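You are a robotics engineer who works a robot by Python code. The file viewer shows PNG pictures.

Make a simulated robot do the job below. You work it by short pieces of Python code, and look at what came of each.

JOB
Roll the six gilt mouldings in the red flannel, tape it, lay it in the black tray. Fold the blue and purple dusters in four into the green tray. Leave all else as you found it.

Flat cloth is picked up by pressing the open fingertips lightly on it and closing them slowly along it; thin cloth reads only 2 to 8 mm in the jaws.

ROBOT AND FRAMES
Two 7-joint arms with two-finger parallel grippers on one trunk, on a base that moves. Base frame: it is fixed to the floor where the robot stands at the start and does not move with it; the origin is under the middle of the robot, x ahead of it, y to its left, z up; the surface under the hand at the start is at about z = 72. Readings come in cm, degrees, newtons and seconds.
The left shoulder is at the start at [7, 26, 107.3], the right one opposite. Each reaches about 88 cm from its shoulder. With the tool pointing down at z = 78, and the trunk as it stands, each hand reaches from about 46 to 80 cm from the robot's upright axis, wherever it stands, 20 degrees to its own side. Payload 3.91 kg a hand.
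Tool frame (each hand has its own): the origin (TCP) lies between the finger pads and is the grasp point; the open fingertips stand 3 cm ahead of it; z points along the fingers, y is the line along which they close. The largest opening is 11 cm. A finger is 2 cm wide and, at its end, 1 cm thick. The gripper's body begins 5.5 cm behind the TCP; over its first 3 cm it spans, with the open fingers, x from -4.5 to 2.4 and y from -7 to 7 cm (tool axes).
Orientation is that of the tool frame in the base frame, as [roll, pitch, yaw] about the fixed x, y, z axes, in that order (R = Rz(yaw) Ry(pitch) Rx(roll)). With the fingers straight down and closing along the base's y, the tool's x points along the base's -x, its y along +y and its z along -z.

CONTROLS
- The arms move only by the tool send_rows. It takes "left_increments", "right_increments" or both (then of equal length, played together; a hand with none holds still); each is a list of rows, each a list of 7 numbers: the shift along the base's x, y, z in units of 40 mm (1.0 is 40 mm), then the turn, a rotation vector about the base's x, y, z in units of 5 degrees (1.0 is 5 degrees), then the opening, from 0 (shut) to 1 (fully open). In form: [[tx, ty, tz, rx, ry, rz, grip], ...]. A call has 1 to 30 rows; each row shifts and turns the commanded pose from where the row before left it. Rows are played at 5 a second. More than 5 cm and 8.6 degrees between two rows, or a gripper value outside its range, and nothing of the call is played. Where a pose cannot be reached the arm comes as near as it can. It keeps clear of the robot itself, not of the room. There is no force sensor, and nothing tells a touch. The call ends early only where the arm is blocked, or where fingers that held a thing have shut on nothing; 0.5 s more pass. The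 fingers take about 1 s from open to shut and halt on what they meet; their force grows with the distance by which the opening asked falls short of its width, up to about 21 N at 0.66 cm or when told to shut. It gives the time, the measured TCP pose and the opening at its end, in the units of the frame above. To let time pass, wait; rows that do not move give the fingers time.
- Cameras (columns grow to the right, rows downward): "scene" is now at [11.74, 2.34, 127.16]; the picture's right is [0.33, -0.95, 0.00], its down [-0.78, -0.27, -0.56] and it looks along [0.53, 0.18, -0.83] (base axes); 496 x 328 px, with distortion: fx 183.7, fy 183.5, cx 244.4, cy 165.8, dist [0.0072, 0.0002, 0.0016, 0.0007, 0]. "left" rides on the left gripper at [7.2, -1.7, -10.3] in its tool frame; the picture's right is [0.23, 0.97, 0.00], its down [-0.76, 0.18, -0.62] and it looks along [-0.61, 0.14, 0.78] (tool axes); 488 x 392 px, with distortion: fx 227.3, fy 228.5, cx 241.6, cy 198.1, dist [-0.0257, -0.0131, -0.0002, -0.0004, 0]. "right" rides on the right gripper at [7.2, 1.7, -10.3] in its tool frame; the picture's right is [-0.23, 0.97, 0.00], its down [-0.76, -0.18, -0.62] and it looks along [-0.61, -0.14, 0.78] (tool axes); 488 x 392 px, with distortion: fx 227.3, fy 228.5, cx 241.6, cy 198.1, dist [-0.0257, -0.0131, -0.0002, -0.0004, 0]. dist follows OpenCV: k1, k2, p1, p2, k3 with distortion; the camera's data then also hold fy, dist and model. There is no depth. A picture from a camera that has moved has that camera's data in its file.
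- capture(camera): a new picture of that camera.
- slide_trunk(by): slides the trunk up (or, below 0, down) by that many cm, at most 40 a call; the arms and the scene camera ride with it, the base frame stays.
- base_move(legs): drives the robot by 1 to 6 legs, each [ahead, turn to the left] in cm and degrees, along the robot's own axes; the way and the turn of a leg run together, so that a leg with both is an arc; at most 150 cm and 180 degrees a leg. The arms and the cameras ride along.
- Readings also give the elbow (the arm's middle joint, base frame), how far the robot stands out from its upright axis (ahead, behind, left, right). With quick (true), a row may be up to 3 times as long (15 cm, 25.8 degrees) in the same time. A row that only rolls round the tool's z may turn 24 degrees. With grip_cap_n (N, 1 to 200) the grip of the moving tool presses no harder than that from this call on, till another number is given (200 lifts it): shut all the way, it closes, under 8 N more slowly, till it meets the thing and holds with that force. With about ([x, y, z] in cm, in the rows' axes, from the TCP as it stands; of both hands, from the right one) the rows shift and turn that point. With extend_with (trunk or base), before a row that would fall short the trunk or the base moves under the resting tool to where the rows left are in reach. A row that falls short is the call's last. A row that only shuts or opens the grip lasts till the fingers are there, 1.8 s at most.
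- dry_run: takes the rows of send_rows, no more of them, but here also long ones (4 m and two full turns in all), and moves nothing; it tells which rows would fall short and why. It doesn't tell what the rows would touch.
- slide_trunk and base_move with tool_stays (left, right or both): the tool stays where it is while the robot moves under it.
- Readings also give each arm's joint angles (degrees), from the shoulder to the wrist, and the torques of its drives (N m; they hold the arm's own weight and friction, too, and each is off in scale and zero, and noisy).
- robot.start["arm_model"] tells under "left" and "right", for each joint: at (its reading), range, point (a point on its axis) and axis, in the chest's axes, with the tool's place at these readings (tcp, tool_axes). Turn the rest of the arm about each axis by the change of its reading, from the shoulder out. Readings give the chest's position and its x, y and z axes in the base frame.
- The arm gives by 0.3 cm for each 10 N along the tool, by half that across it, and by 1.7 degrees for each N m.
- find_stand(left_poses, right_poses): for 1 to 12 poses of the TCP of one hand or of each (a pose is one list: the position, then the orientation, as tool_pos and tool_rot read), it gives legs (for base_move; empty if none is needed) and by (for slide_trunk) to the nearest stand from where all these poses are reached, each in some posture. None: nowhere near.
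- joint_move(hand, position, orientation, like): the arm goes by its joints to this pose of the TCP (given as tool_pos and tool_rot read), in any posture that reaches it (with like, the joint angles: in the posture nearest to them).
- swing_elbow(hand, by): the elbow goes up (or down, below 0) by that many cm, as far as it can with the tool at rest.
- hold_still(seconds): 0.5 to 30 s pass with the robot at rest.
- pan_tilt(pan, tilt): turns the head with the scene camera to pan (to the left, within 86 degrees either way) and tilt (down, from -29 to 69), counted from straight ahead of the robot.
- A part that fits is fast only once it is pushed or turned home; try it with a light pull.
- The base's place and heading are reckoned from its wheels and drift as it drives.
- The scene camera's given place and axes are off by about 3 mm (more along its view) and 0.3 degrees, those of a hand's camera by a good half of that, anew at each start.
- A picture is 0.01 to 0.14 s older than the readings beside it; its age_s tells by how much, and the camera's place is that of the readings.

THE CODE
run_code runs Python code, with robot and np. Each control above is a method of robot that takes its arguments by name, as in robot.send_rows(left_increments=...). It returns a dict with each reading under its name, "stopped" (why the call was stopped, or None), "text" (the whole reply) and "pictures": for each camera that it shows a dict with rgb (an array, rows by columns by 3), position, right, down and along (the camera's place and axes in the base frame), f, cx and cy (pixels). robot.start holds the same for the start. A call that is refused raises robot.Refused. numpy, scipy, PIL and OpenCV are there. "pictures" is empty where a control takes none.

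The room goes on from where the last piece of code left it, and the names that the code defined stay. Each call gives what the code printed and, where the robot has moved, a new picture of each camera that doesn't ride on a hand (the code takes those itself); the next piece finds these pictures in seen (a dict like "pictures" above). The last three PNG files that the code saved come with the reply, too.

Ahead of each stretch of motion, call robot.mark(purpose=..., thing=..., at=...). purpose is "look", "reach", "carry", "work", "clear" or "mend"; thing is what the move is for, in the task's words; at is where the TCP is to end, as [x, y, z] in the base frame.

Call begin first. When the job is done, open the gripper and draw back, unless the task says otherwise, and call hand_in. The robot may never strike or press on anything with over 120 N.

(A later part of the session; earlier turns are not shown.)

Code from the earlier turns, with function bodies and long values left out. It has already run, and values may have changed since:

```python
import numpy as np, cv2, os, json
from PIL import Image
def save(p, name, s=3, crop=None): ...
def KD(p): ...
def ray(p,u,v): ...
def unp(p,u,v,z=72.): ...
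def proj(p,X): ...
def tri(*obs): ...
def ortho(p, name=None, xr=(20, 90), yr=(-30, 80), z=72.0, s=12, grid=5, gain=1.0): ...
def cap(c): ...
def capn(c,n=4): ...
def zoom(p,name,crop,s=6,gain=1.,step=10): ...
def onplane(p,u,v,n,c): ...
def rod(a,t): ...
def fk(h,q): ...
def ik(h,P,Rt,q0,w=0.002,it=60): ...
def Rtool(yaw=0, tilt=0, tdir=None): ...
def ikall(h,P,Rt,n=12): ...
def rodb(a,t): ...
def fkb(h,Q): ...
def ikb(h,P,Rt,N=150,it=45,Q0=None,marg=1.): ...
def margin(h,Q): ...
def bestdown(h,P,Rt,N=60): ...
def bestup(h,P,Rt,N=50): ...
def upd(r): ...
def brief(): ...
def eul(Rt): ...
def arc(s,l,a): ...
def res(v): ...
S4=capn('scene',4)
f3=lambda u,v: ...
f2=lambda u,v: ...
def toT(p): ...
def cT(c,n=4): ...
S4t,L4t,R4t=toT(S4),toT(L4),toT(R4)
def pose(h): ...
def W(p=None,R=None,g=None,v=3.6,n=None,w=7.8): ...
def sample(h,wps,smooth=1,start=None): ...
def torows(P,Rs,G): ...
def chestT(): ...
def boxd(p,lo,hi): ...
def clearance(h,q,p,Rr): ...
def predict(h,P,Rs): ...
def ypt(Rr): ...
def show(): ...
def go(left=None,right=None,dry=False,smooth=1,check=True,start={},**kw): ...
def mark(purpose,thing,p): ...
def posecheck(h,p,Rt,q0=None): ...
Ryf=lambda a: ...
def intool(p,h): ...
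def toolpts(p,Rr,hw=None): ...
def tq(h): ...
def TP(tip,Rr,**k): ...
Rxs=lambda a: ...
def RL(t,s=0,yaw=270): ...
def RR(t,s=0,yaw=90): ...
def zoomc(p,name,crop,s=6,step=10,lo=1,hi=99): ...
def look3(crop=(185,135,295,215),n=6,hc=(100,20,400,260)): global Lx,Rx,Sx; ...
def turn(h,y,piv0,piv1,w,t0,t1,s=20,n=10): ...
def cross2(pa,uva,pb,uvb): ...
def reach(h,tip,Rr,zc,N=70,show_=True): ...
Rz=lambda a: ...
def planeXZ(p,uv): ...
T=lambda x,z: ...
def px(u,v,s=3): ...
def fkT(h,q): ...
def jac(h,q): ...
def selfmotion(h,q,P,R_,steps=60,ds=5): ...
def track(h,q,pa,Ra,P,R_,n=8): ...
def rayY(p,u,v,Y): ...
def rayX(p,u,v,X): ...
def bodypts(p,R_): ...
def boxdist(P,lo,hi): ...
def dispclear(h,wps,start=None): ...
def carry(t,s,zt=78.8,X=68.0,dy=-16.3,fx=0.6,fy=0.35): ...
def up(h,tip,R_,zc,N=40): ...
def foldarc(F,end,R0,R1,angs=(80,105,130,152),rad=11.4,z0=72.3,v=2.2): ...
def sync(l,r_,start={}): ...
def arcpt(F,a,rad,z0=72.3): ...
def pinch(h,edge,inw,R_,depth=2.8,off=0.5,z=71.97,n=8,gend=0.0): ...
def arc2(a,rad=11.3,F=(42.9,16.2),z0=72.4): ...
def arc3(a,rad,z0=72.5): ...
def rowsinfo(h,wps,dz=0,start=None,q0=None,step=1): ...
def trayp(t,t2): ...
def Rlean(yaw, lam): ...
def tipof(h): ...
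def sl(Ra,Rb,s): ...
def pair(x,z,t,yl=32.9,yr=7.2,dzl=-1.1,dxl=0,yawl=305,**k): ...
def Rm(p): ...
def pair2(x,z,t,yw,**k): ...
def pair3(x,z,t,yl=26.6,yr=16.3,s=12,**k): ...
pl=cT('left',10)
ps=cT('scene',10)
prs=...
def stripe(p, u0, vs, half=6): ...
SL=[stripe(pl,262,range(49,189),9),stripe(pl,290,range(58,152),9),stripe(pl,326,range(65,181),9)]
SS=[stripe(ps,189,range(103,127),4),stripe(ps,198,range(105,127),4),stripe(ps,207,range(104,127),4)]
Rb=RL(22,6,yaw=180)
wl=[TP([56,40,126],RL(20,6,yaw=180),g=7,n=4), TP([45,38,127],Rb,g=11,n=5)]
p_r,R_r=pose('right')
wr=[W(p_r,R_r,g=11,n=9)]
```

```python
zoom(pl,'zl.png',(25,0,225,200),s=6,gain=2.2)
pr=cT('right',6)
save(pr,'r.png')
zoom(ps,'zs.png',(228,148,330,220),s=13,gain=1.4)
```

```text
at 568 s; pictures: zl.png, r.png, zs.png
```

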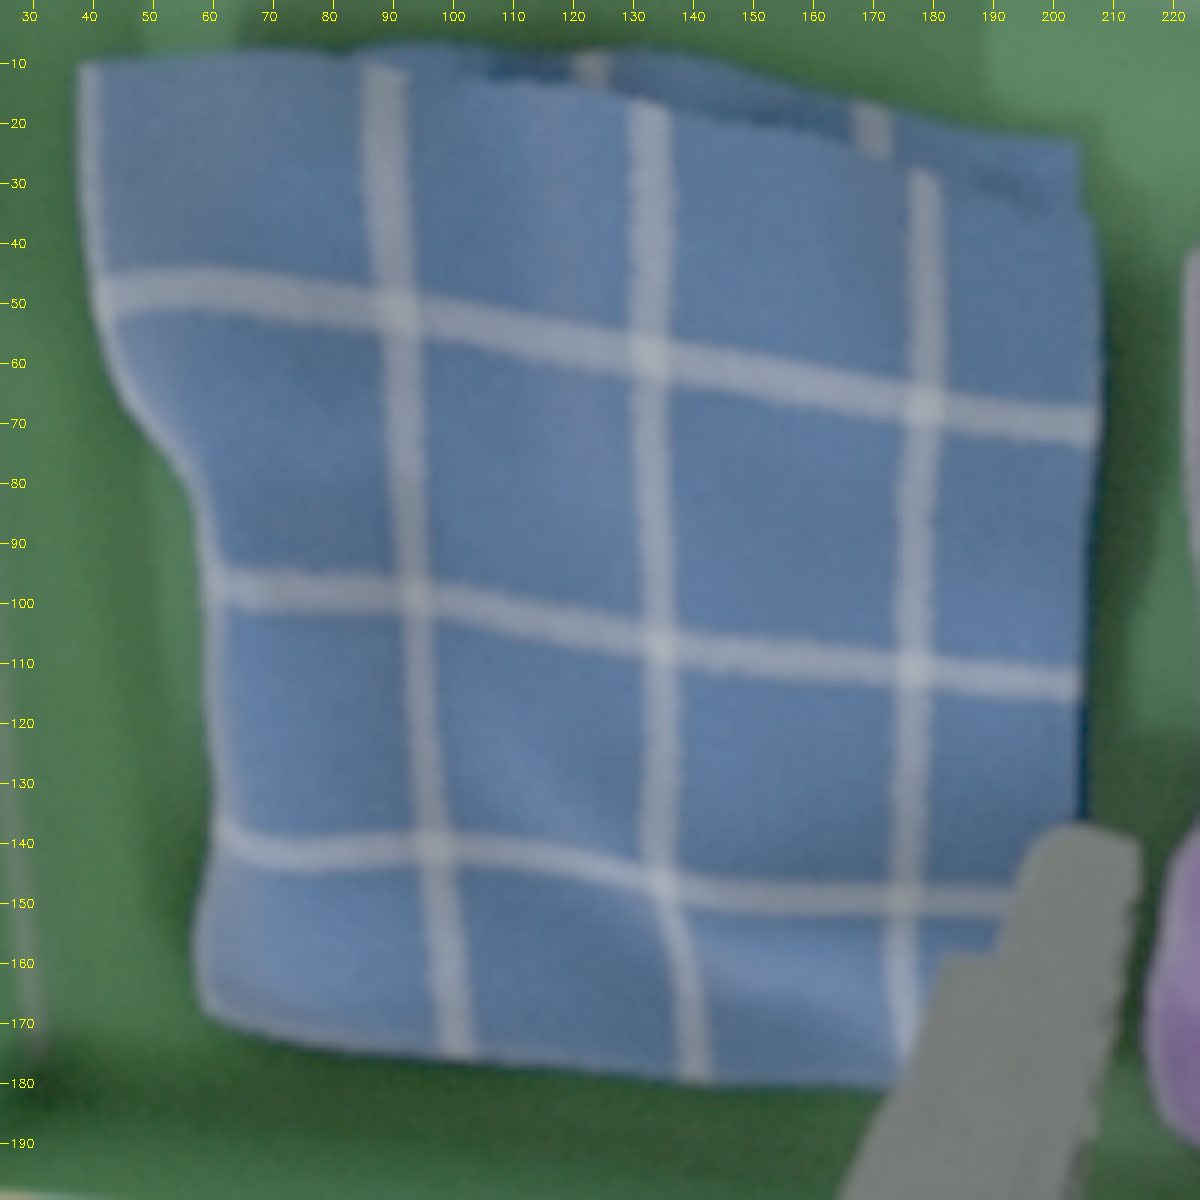

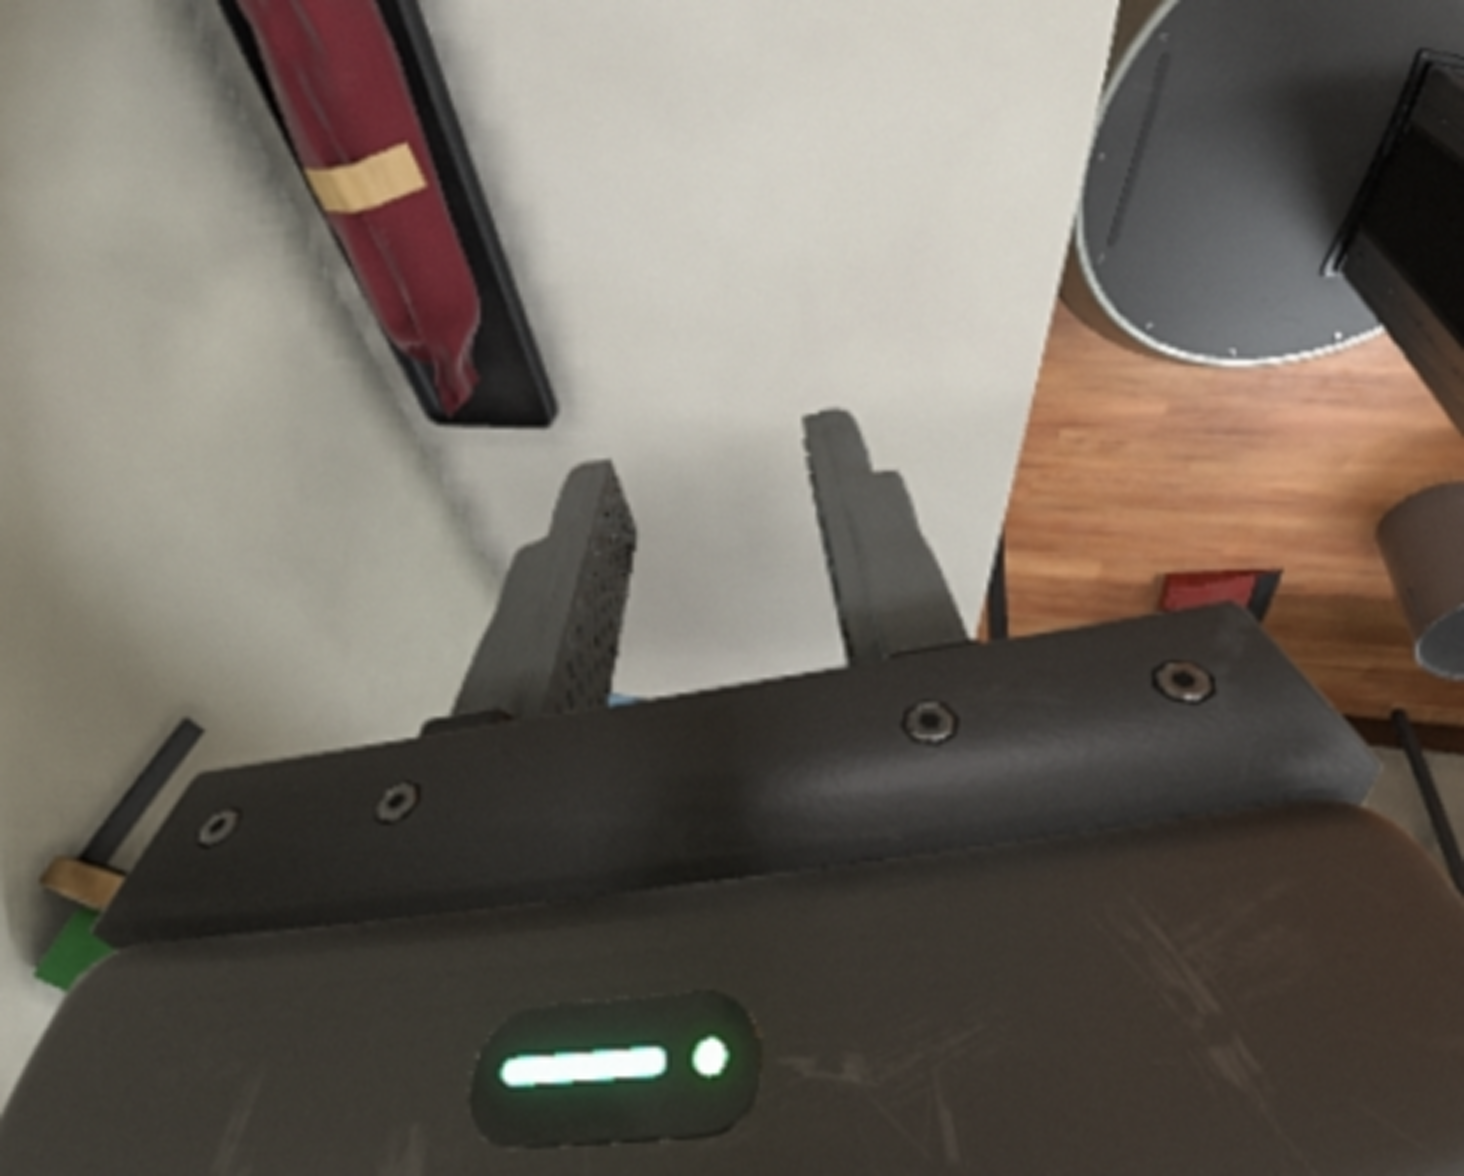

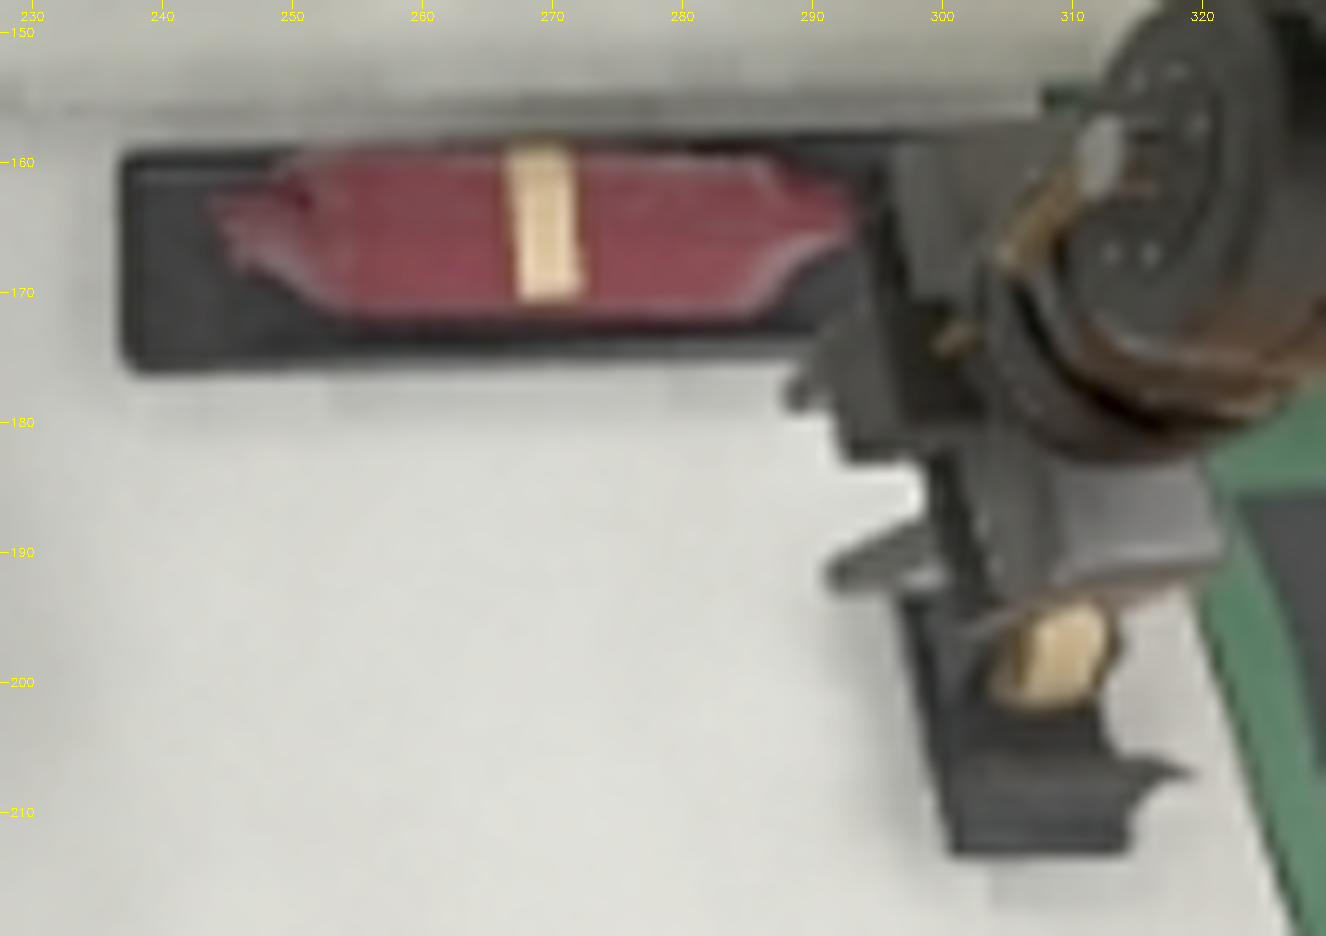

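```python
mark('clear','purple duster',np.array([45,38,127])-3*Rb[:,2])
go(left=wl,right=wr)
ps=cT('scene',6); pl=cT('left',3)
save(ps,'s.png')
zoom(ps,'zs.png',(110,85,240,145),s=11,gain=1.2)
save(S4,'s_start.png')
```

```text
t 570.8 stopped None chest z 140.27
  left [ 43.87  38.41 129.79] yaw/tilt/dir (179.0, 23.1, -15) w 10.99 q [131, 34, -114, 131, -65, 2, 7] tq [16.93, -3.7, 5.92, -2.84, -0.01] {}
  right [ 38.24   0.47 105.3 ] yaw/tilt/dir (97.3, 17.4, 37) w 10.99 q [96, 32, -123, 127, -51, -27, 77] tq [16.62, -0.3, 7.23, 2.29, 0.33] {}
at 571 s; pictures: scene, s.png, zs.png, s_start.png
```

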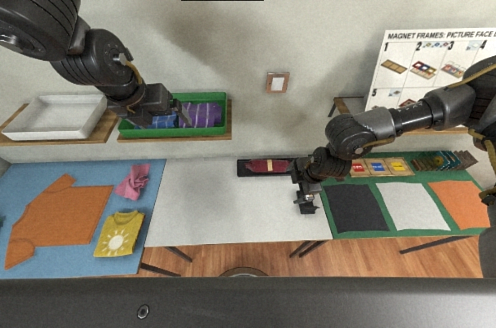

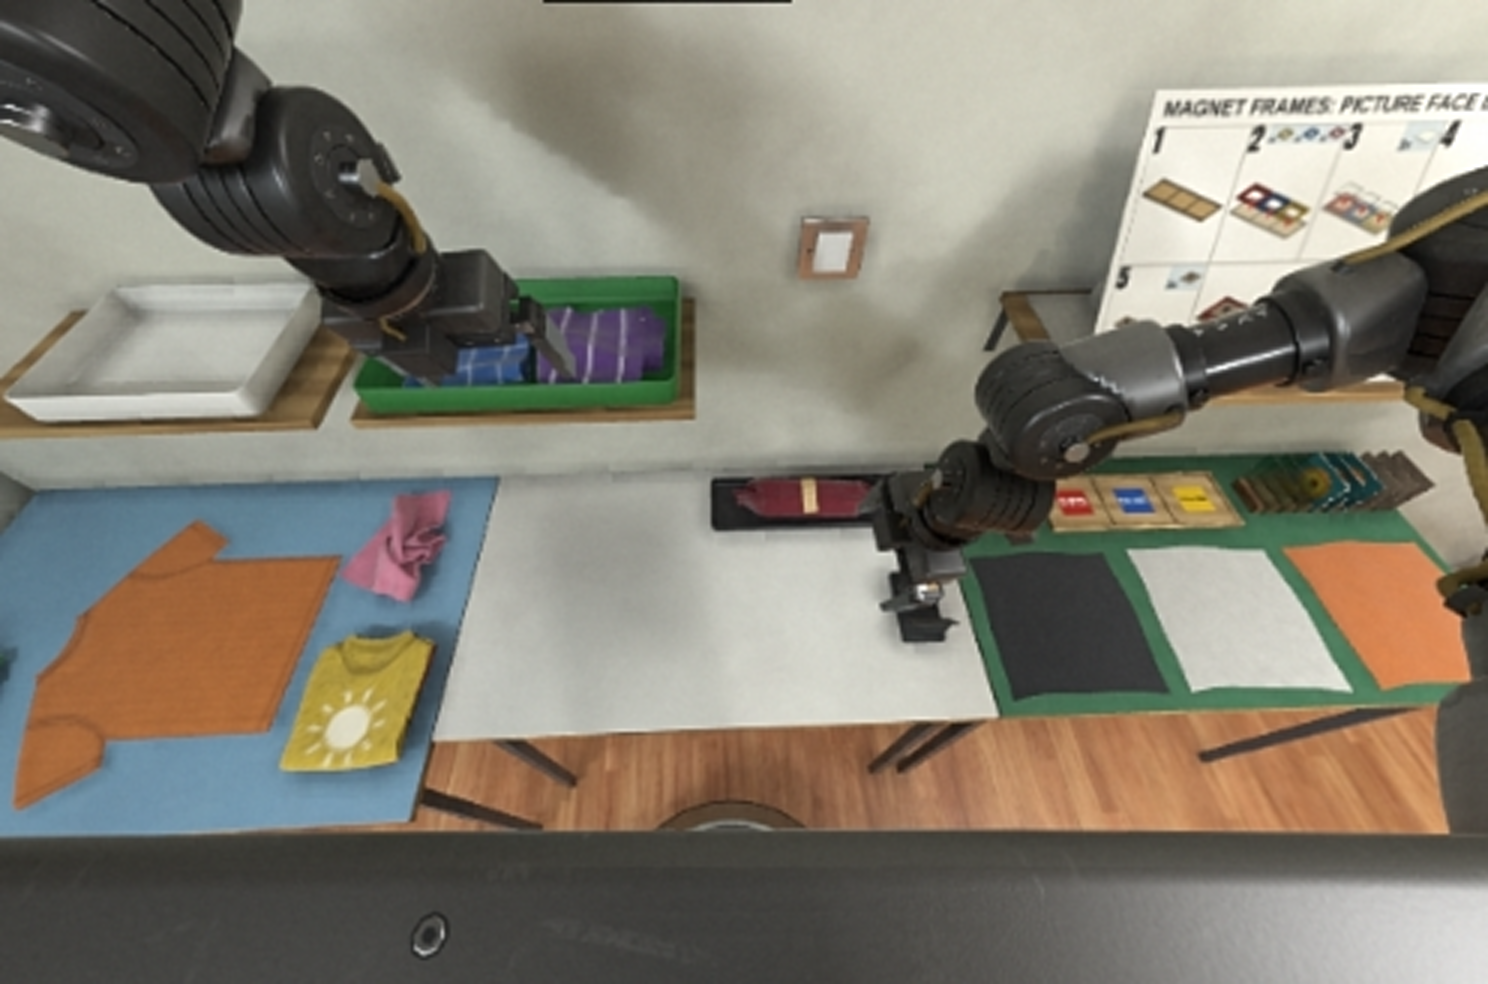

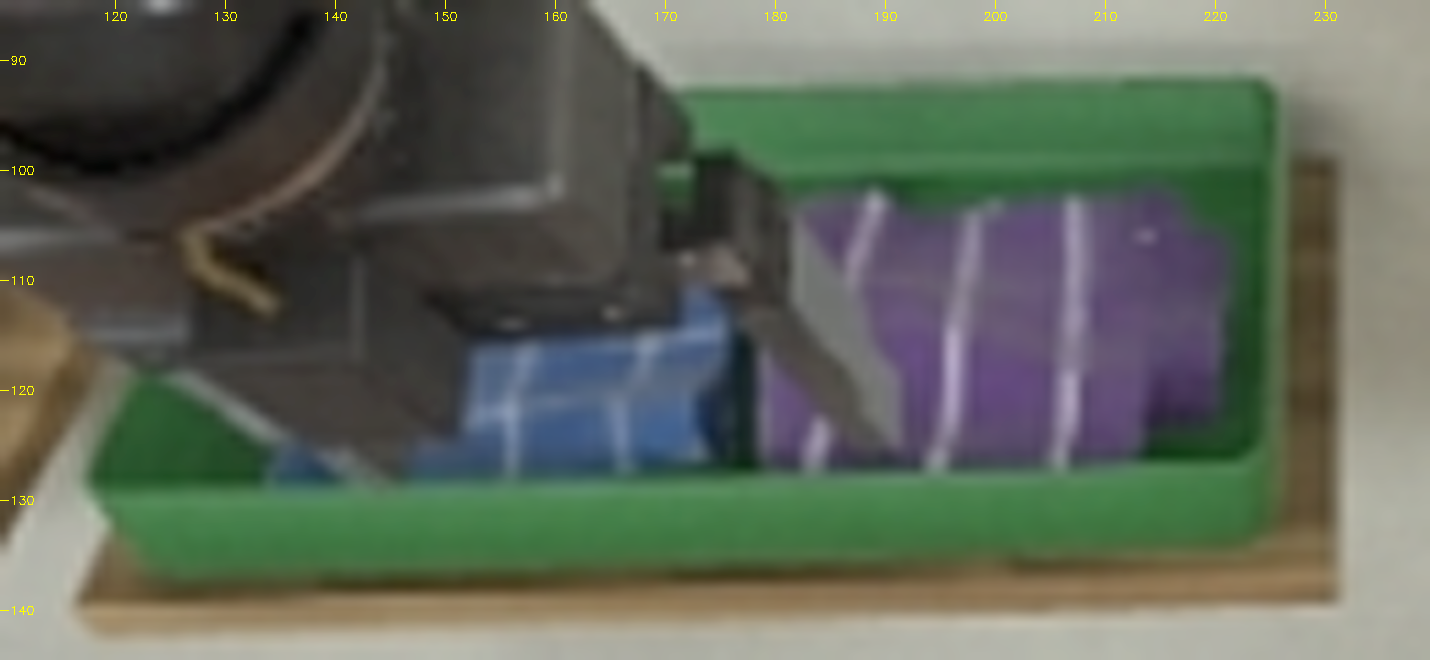

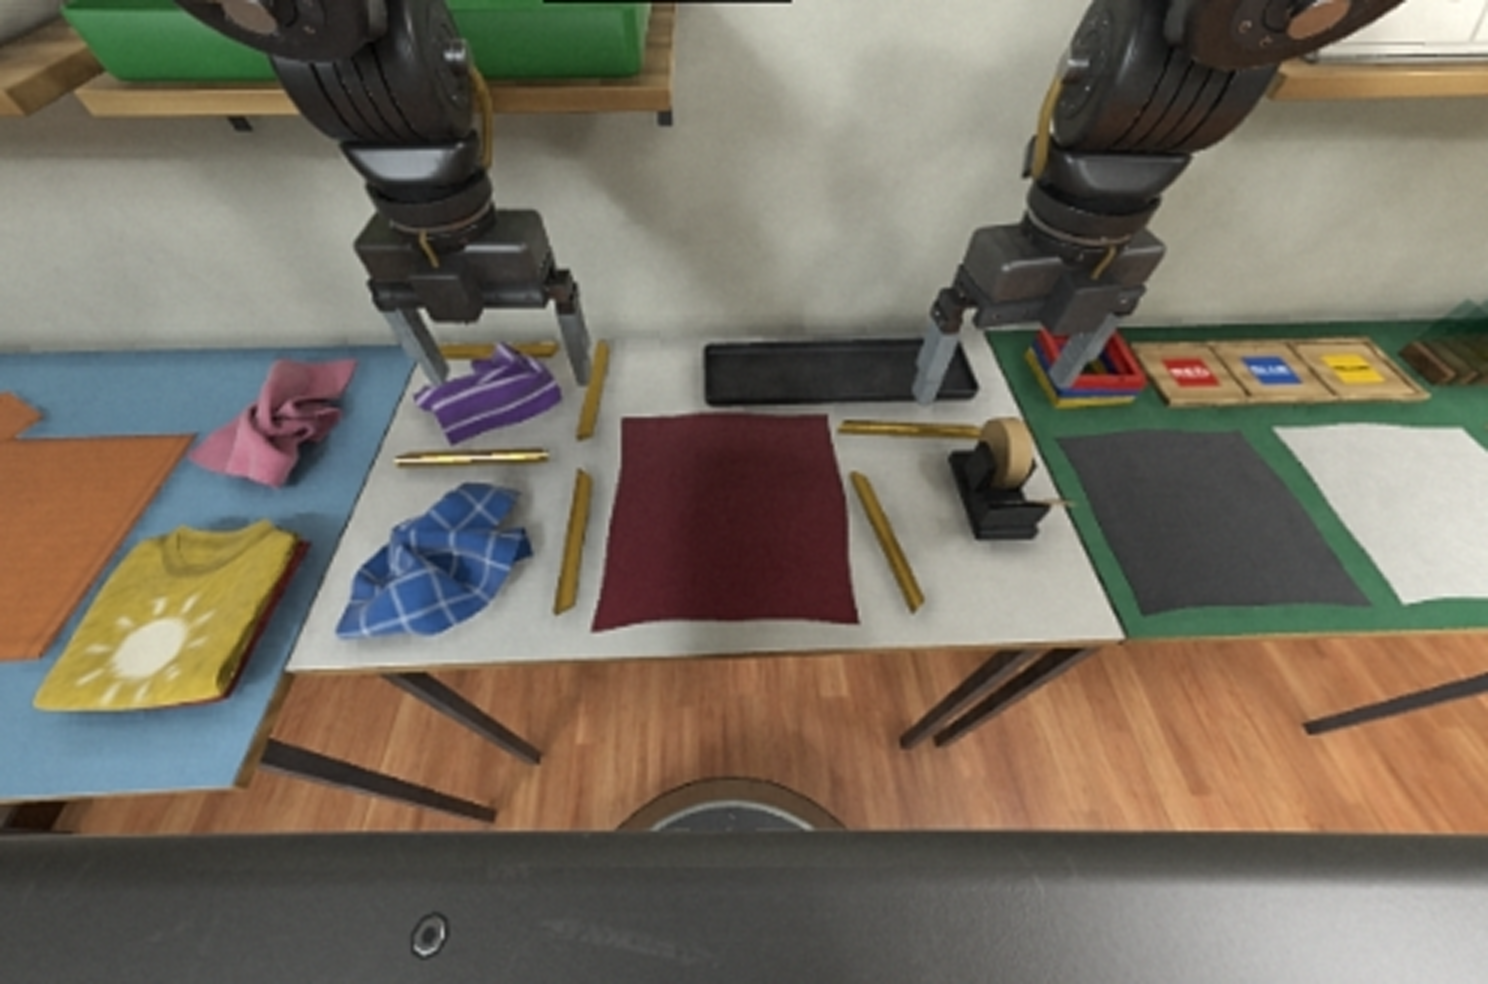

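```python
ortho(S4t,'o0.png',xr=(20,82),yr=(-90,110),z=72.3,s=7,grid=10)
ortho(ps,'o1.png',xr=(20,82),yr=(-90,110),z=72.3,s=7,grid=10)
a_=np.array(Image.open('o0.png').convert('RGB')); b_=np.array(Image.open('o1.png').convert('RGB'))
Image.fromarray(np.vstack([a_,b_])).save('cmp.png')
```

```text
at 571 s; pictures: o0.png, o1.png, cmp.png
```

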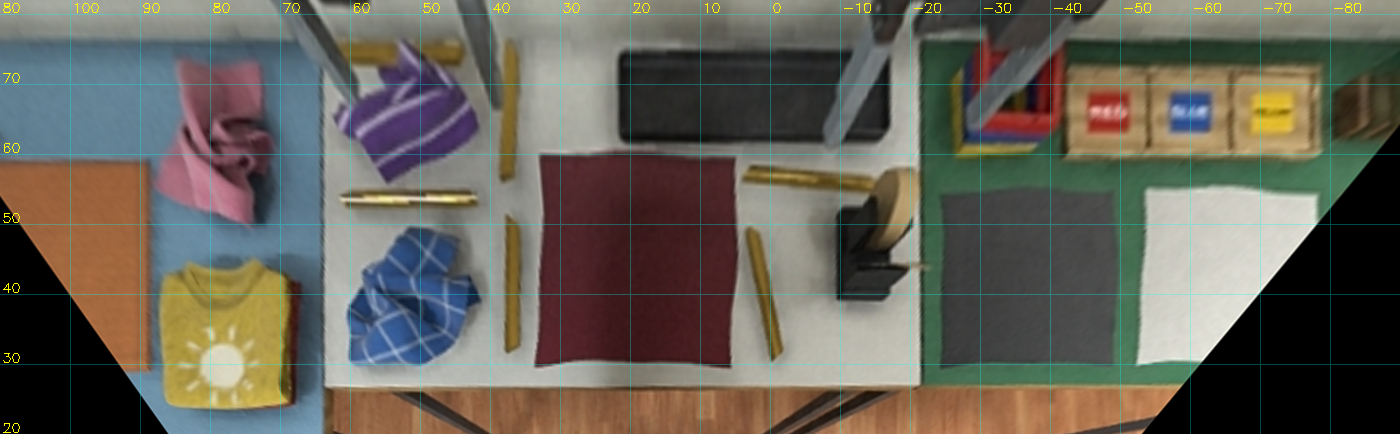

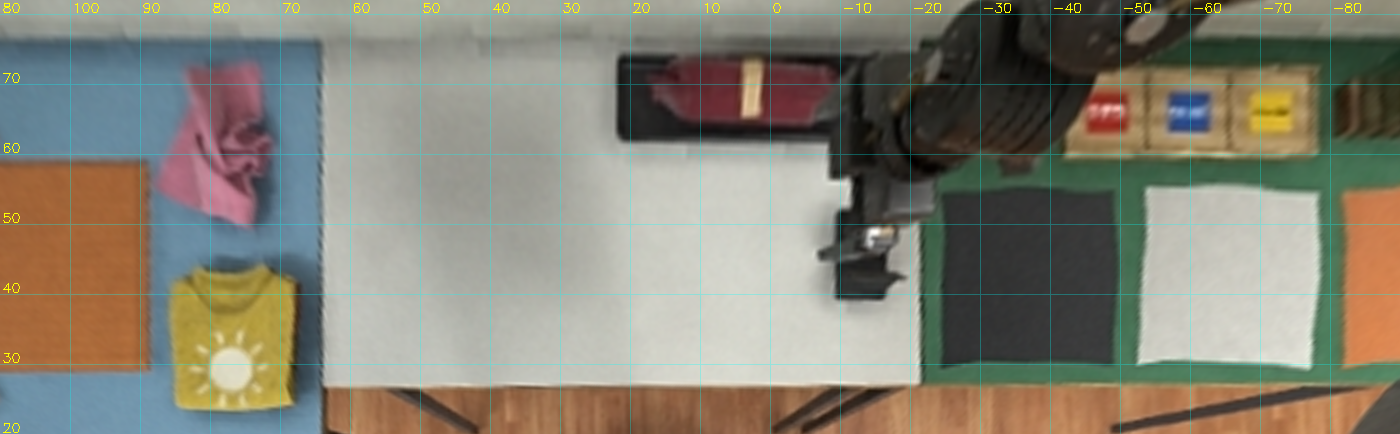

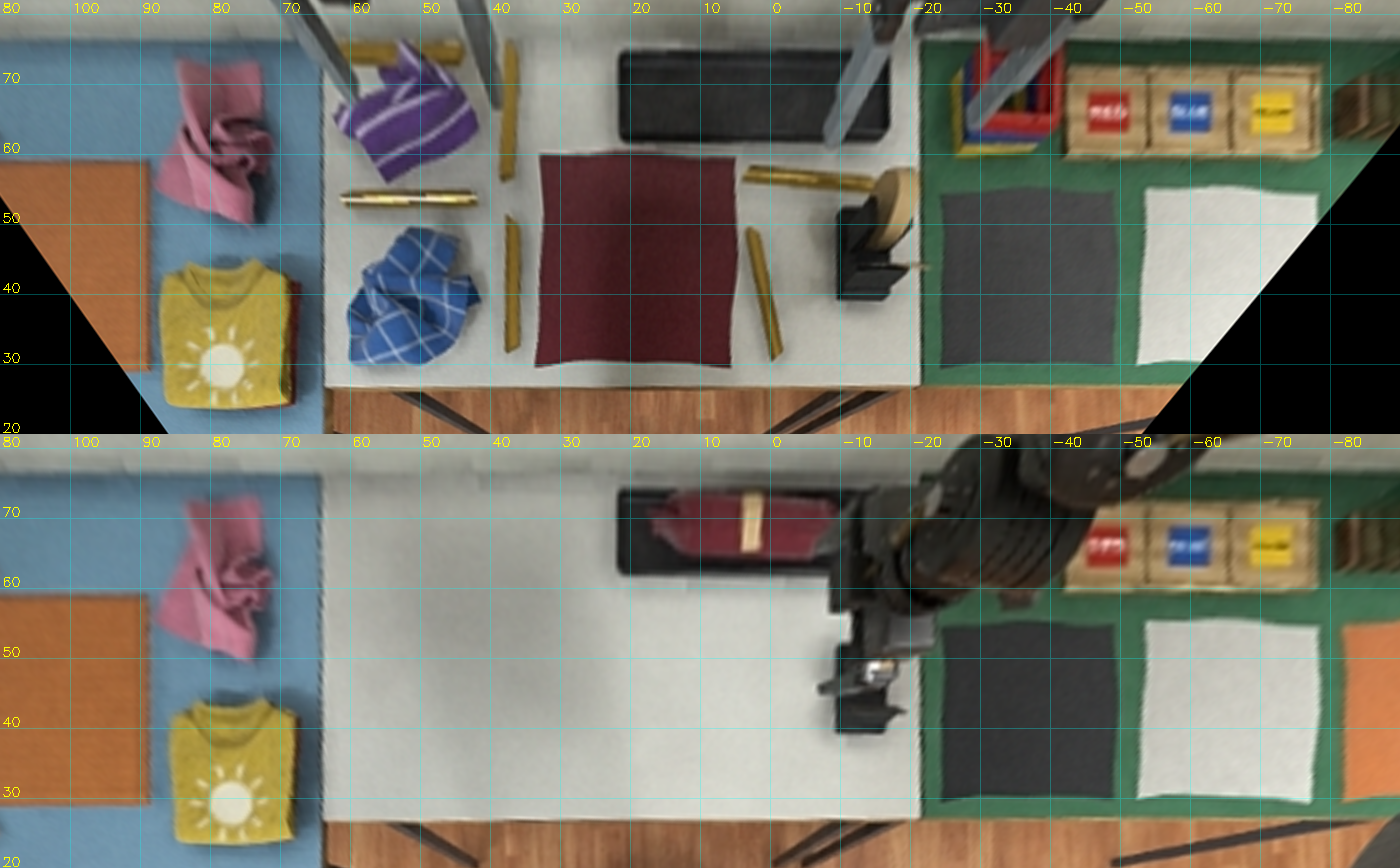

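Request:
hand_in()

```text
Handed in.
```

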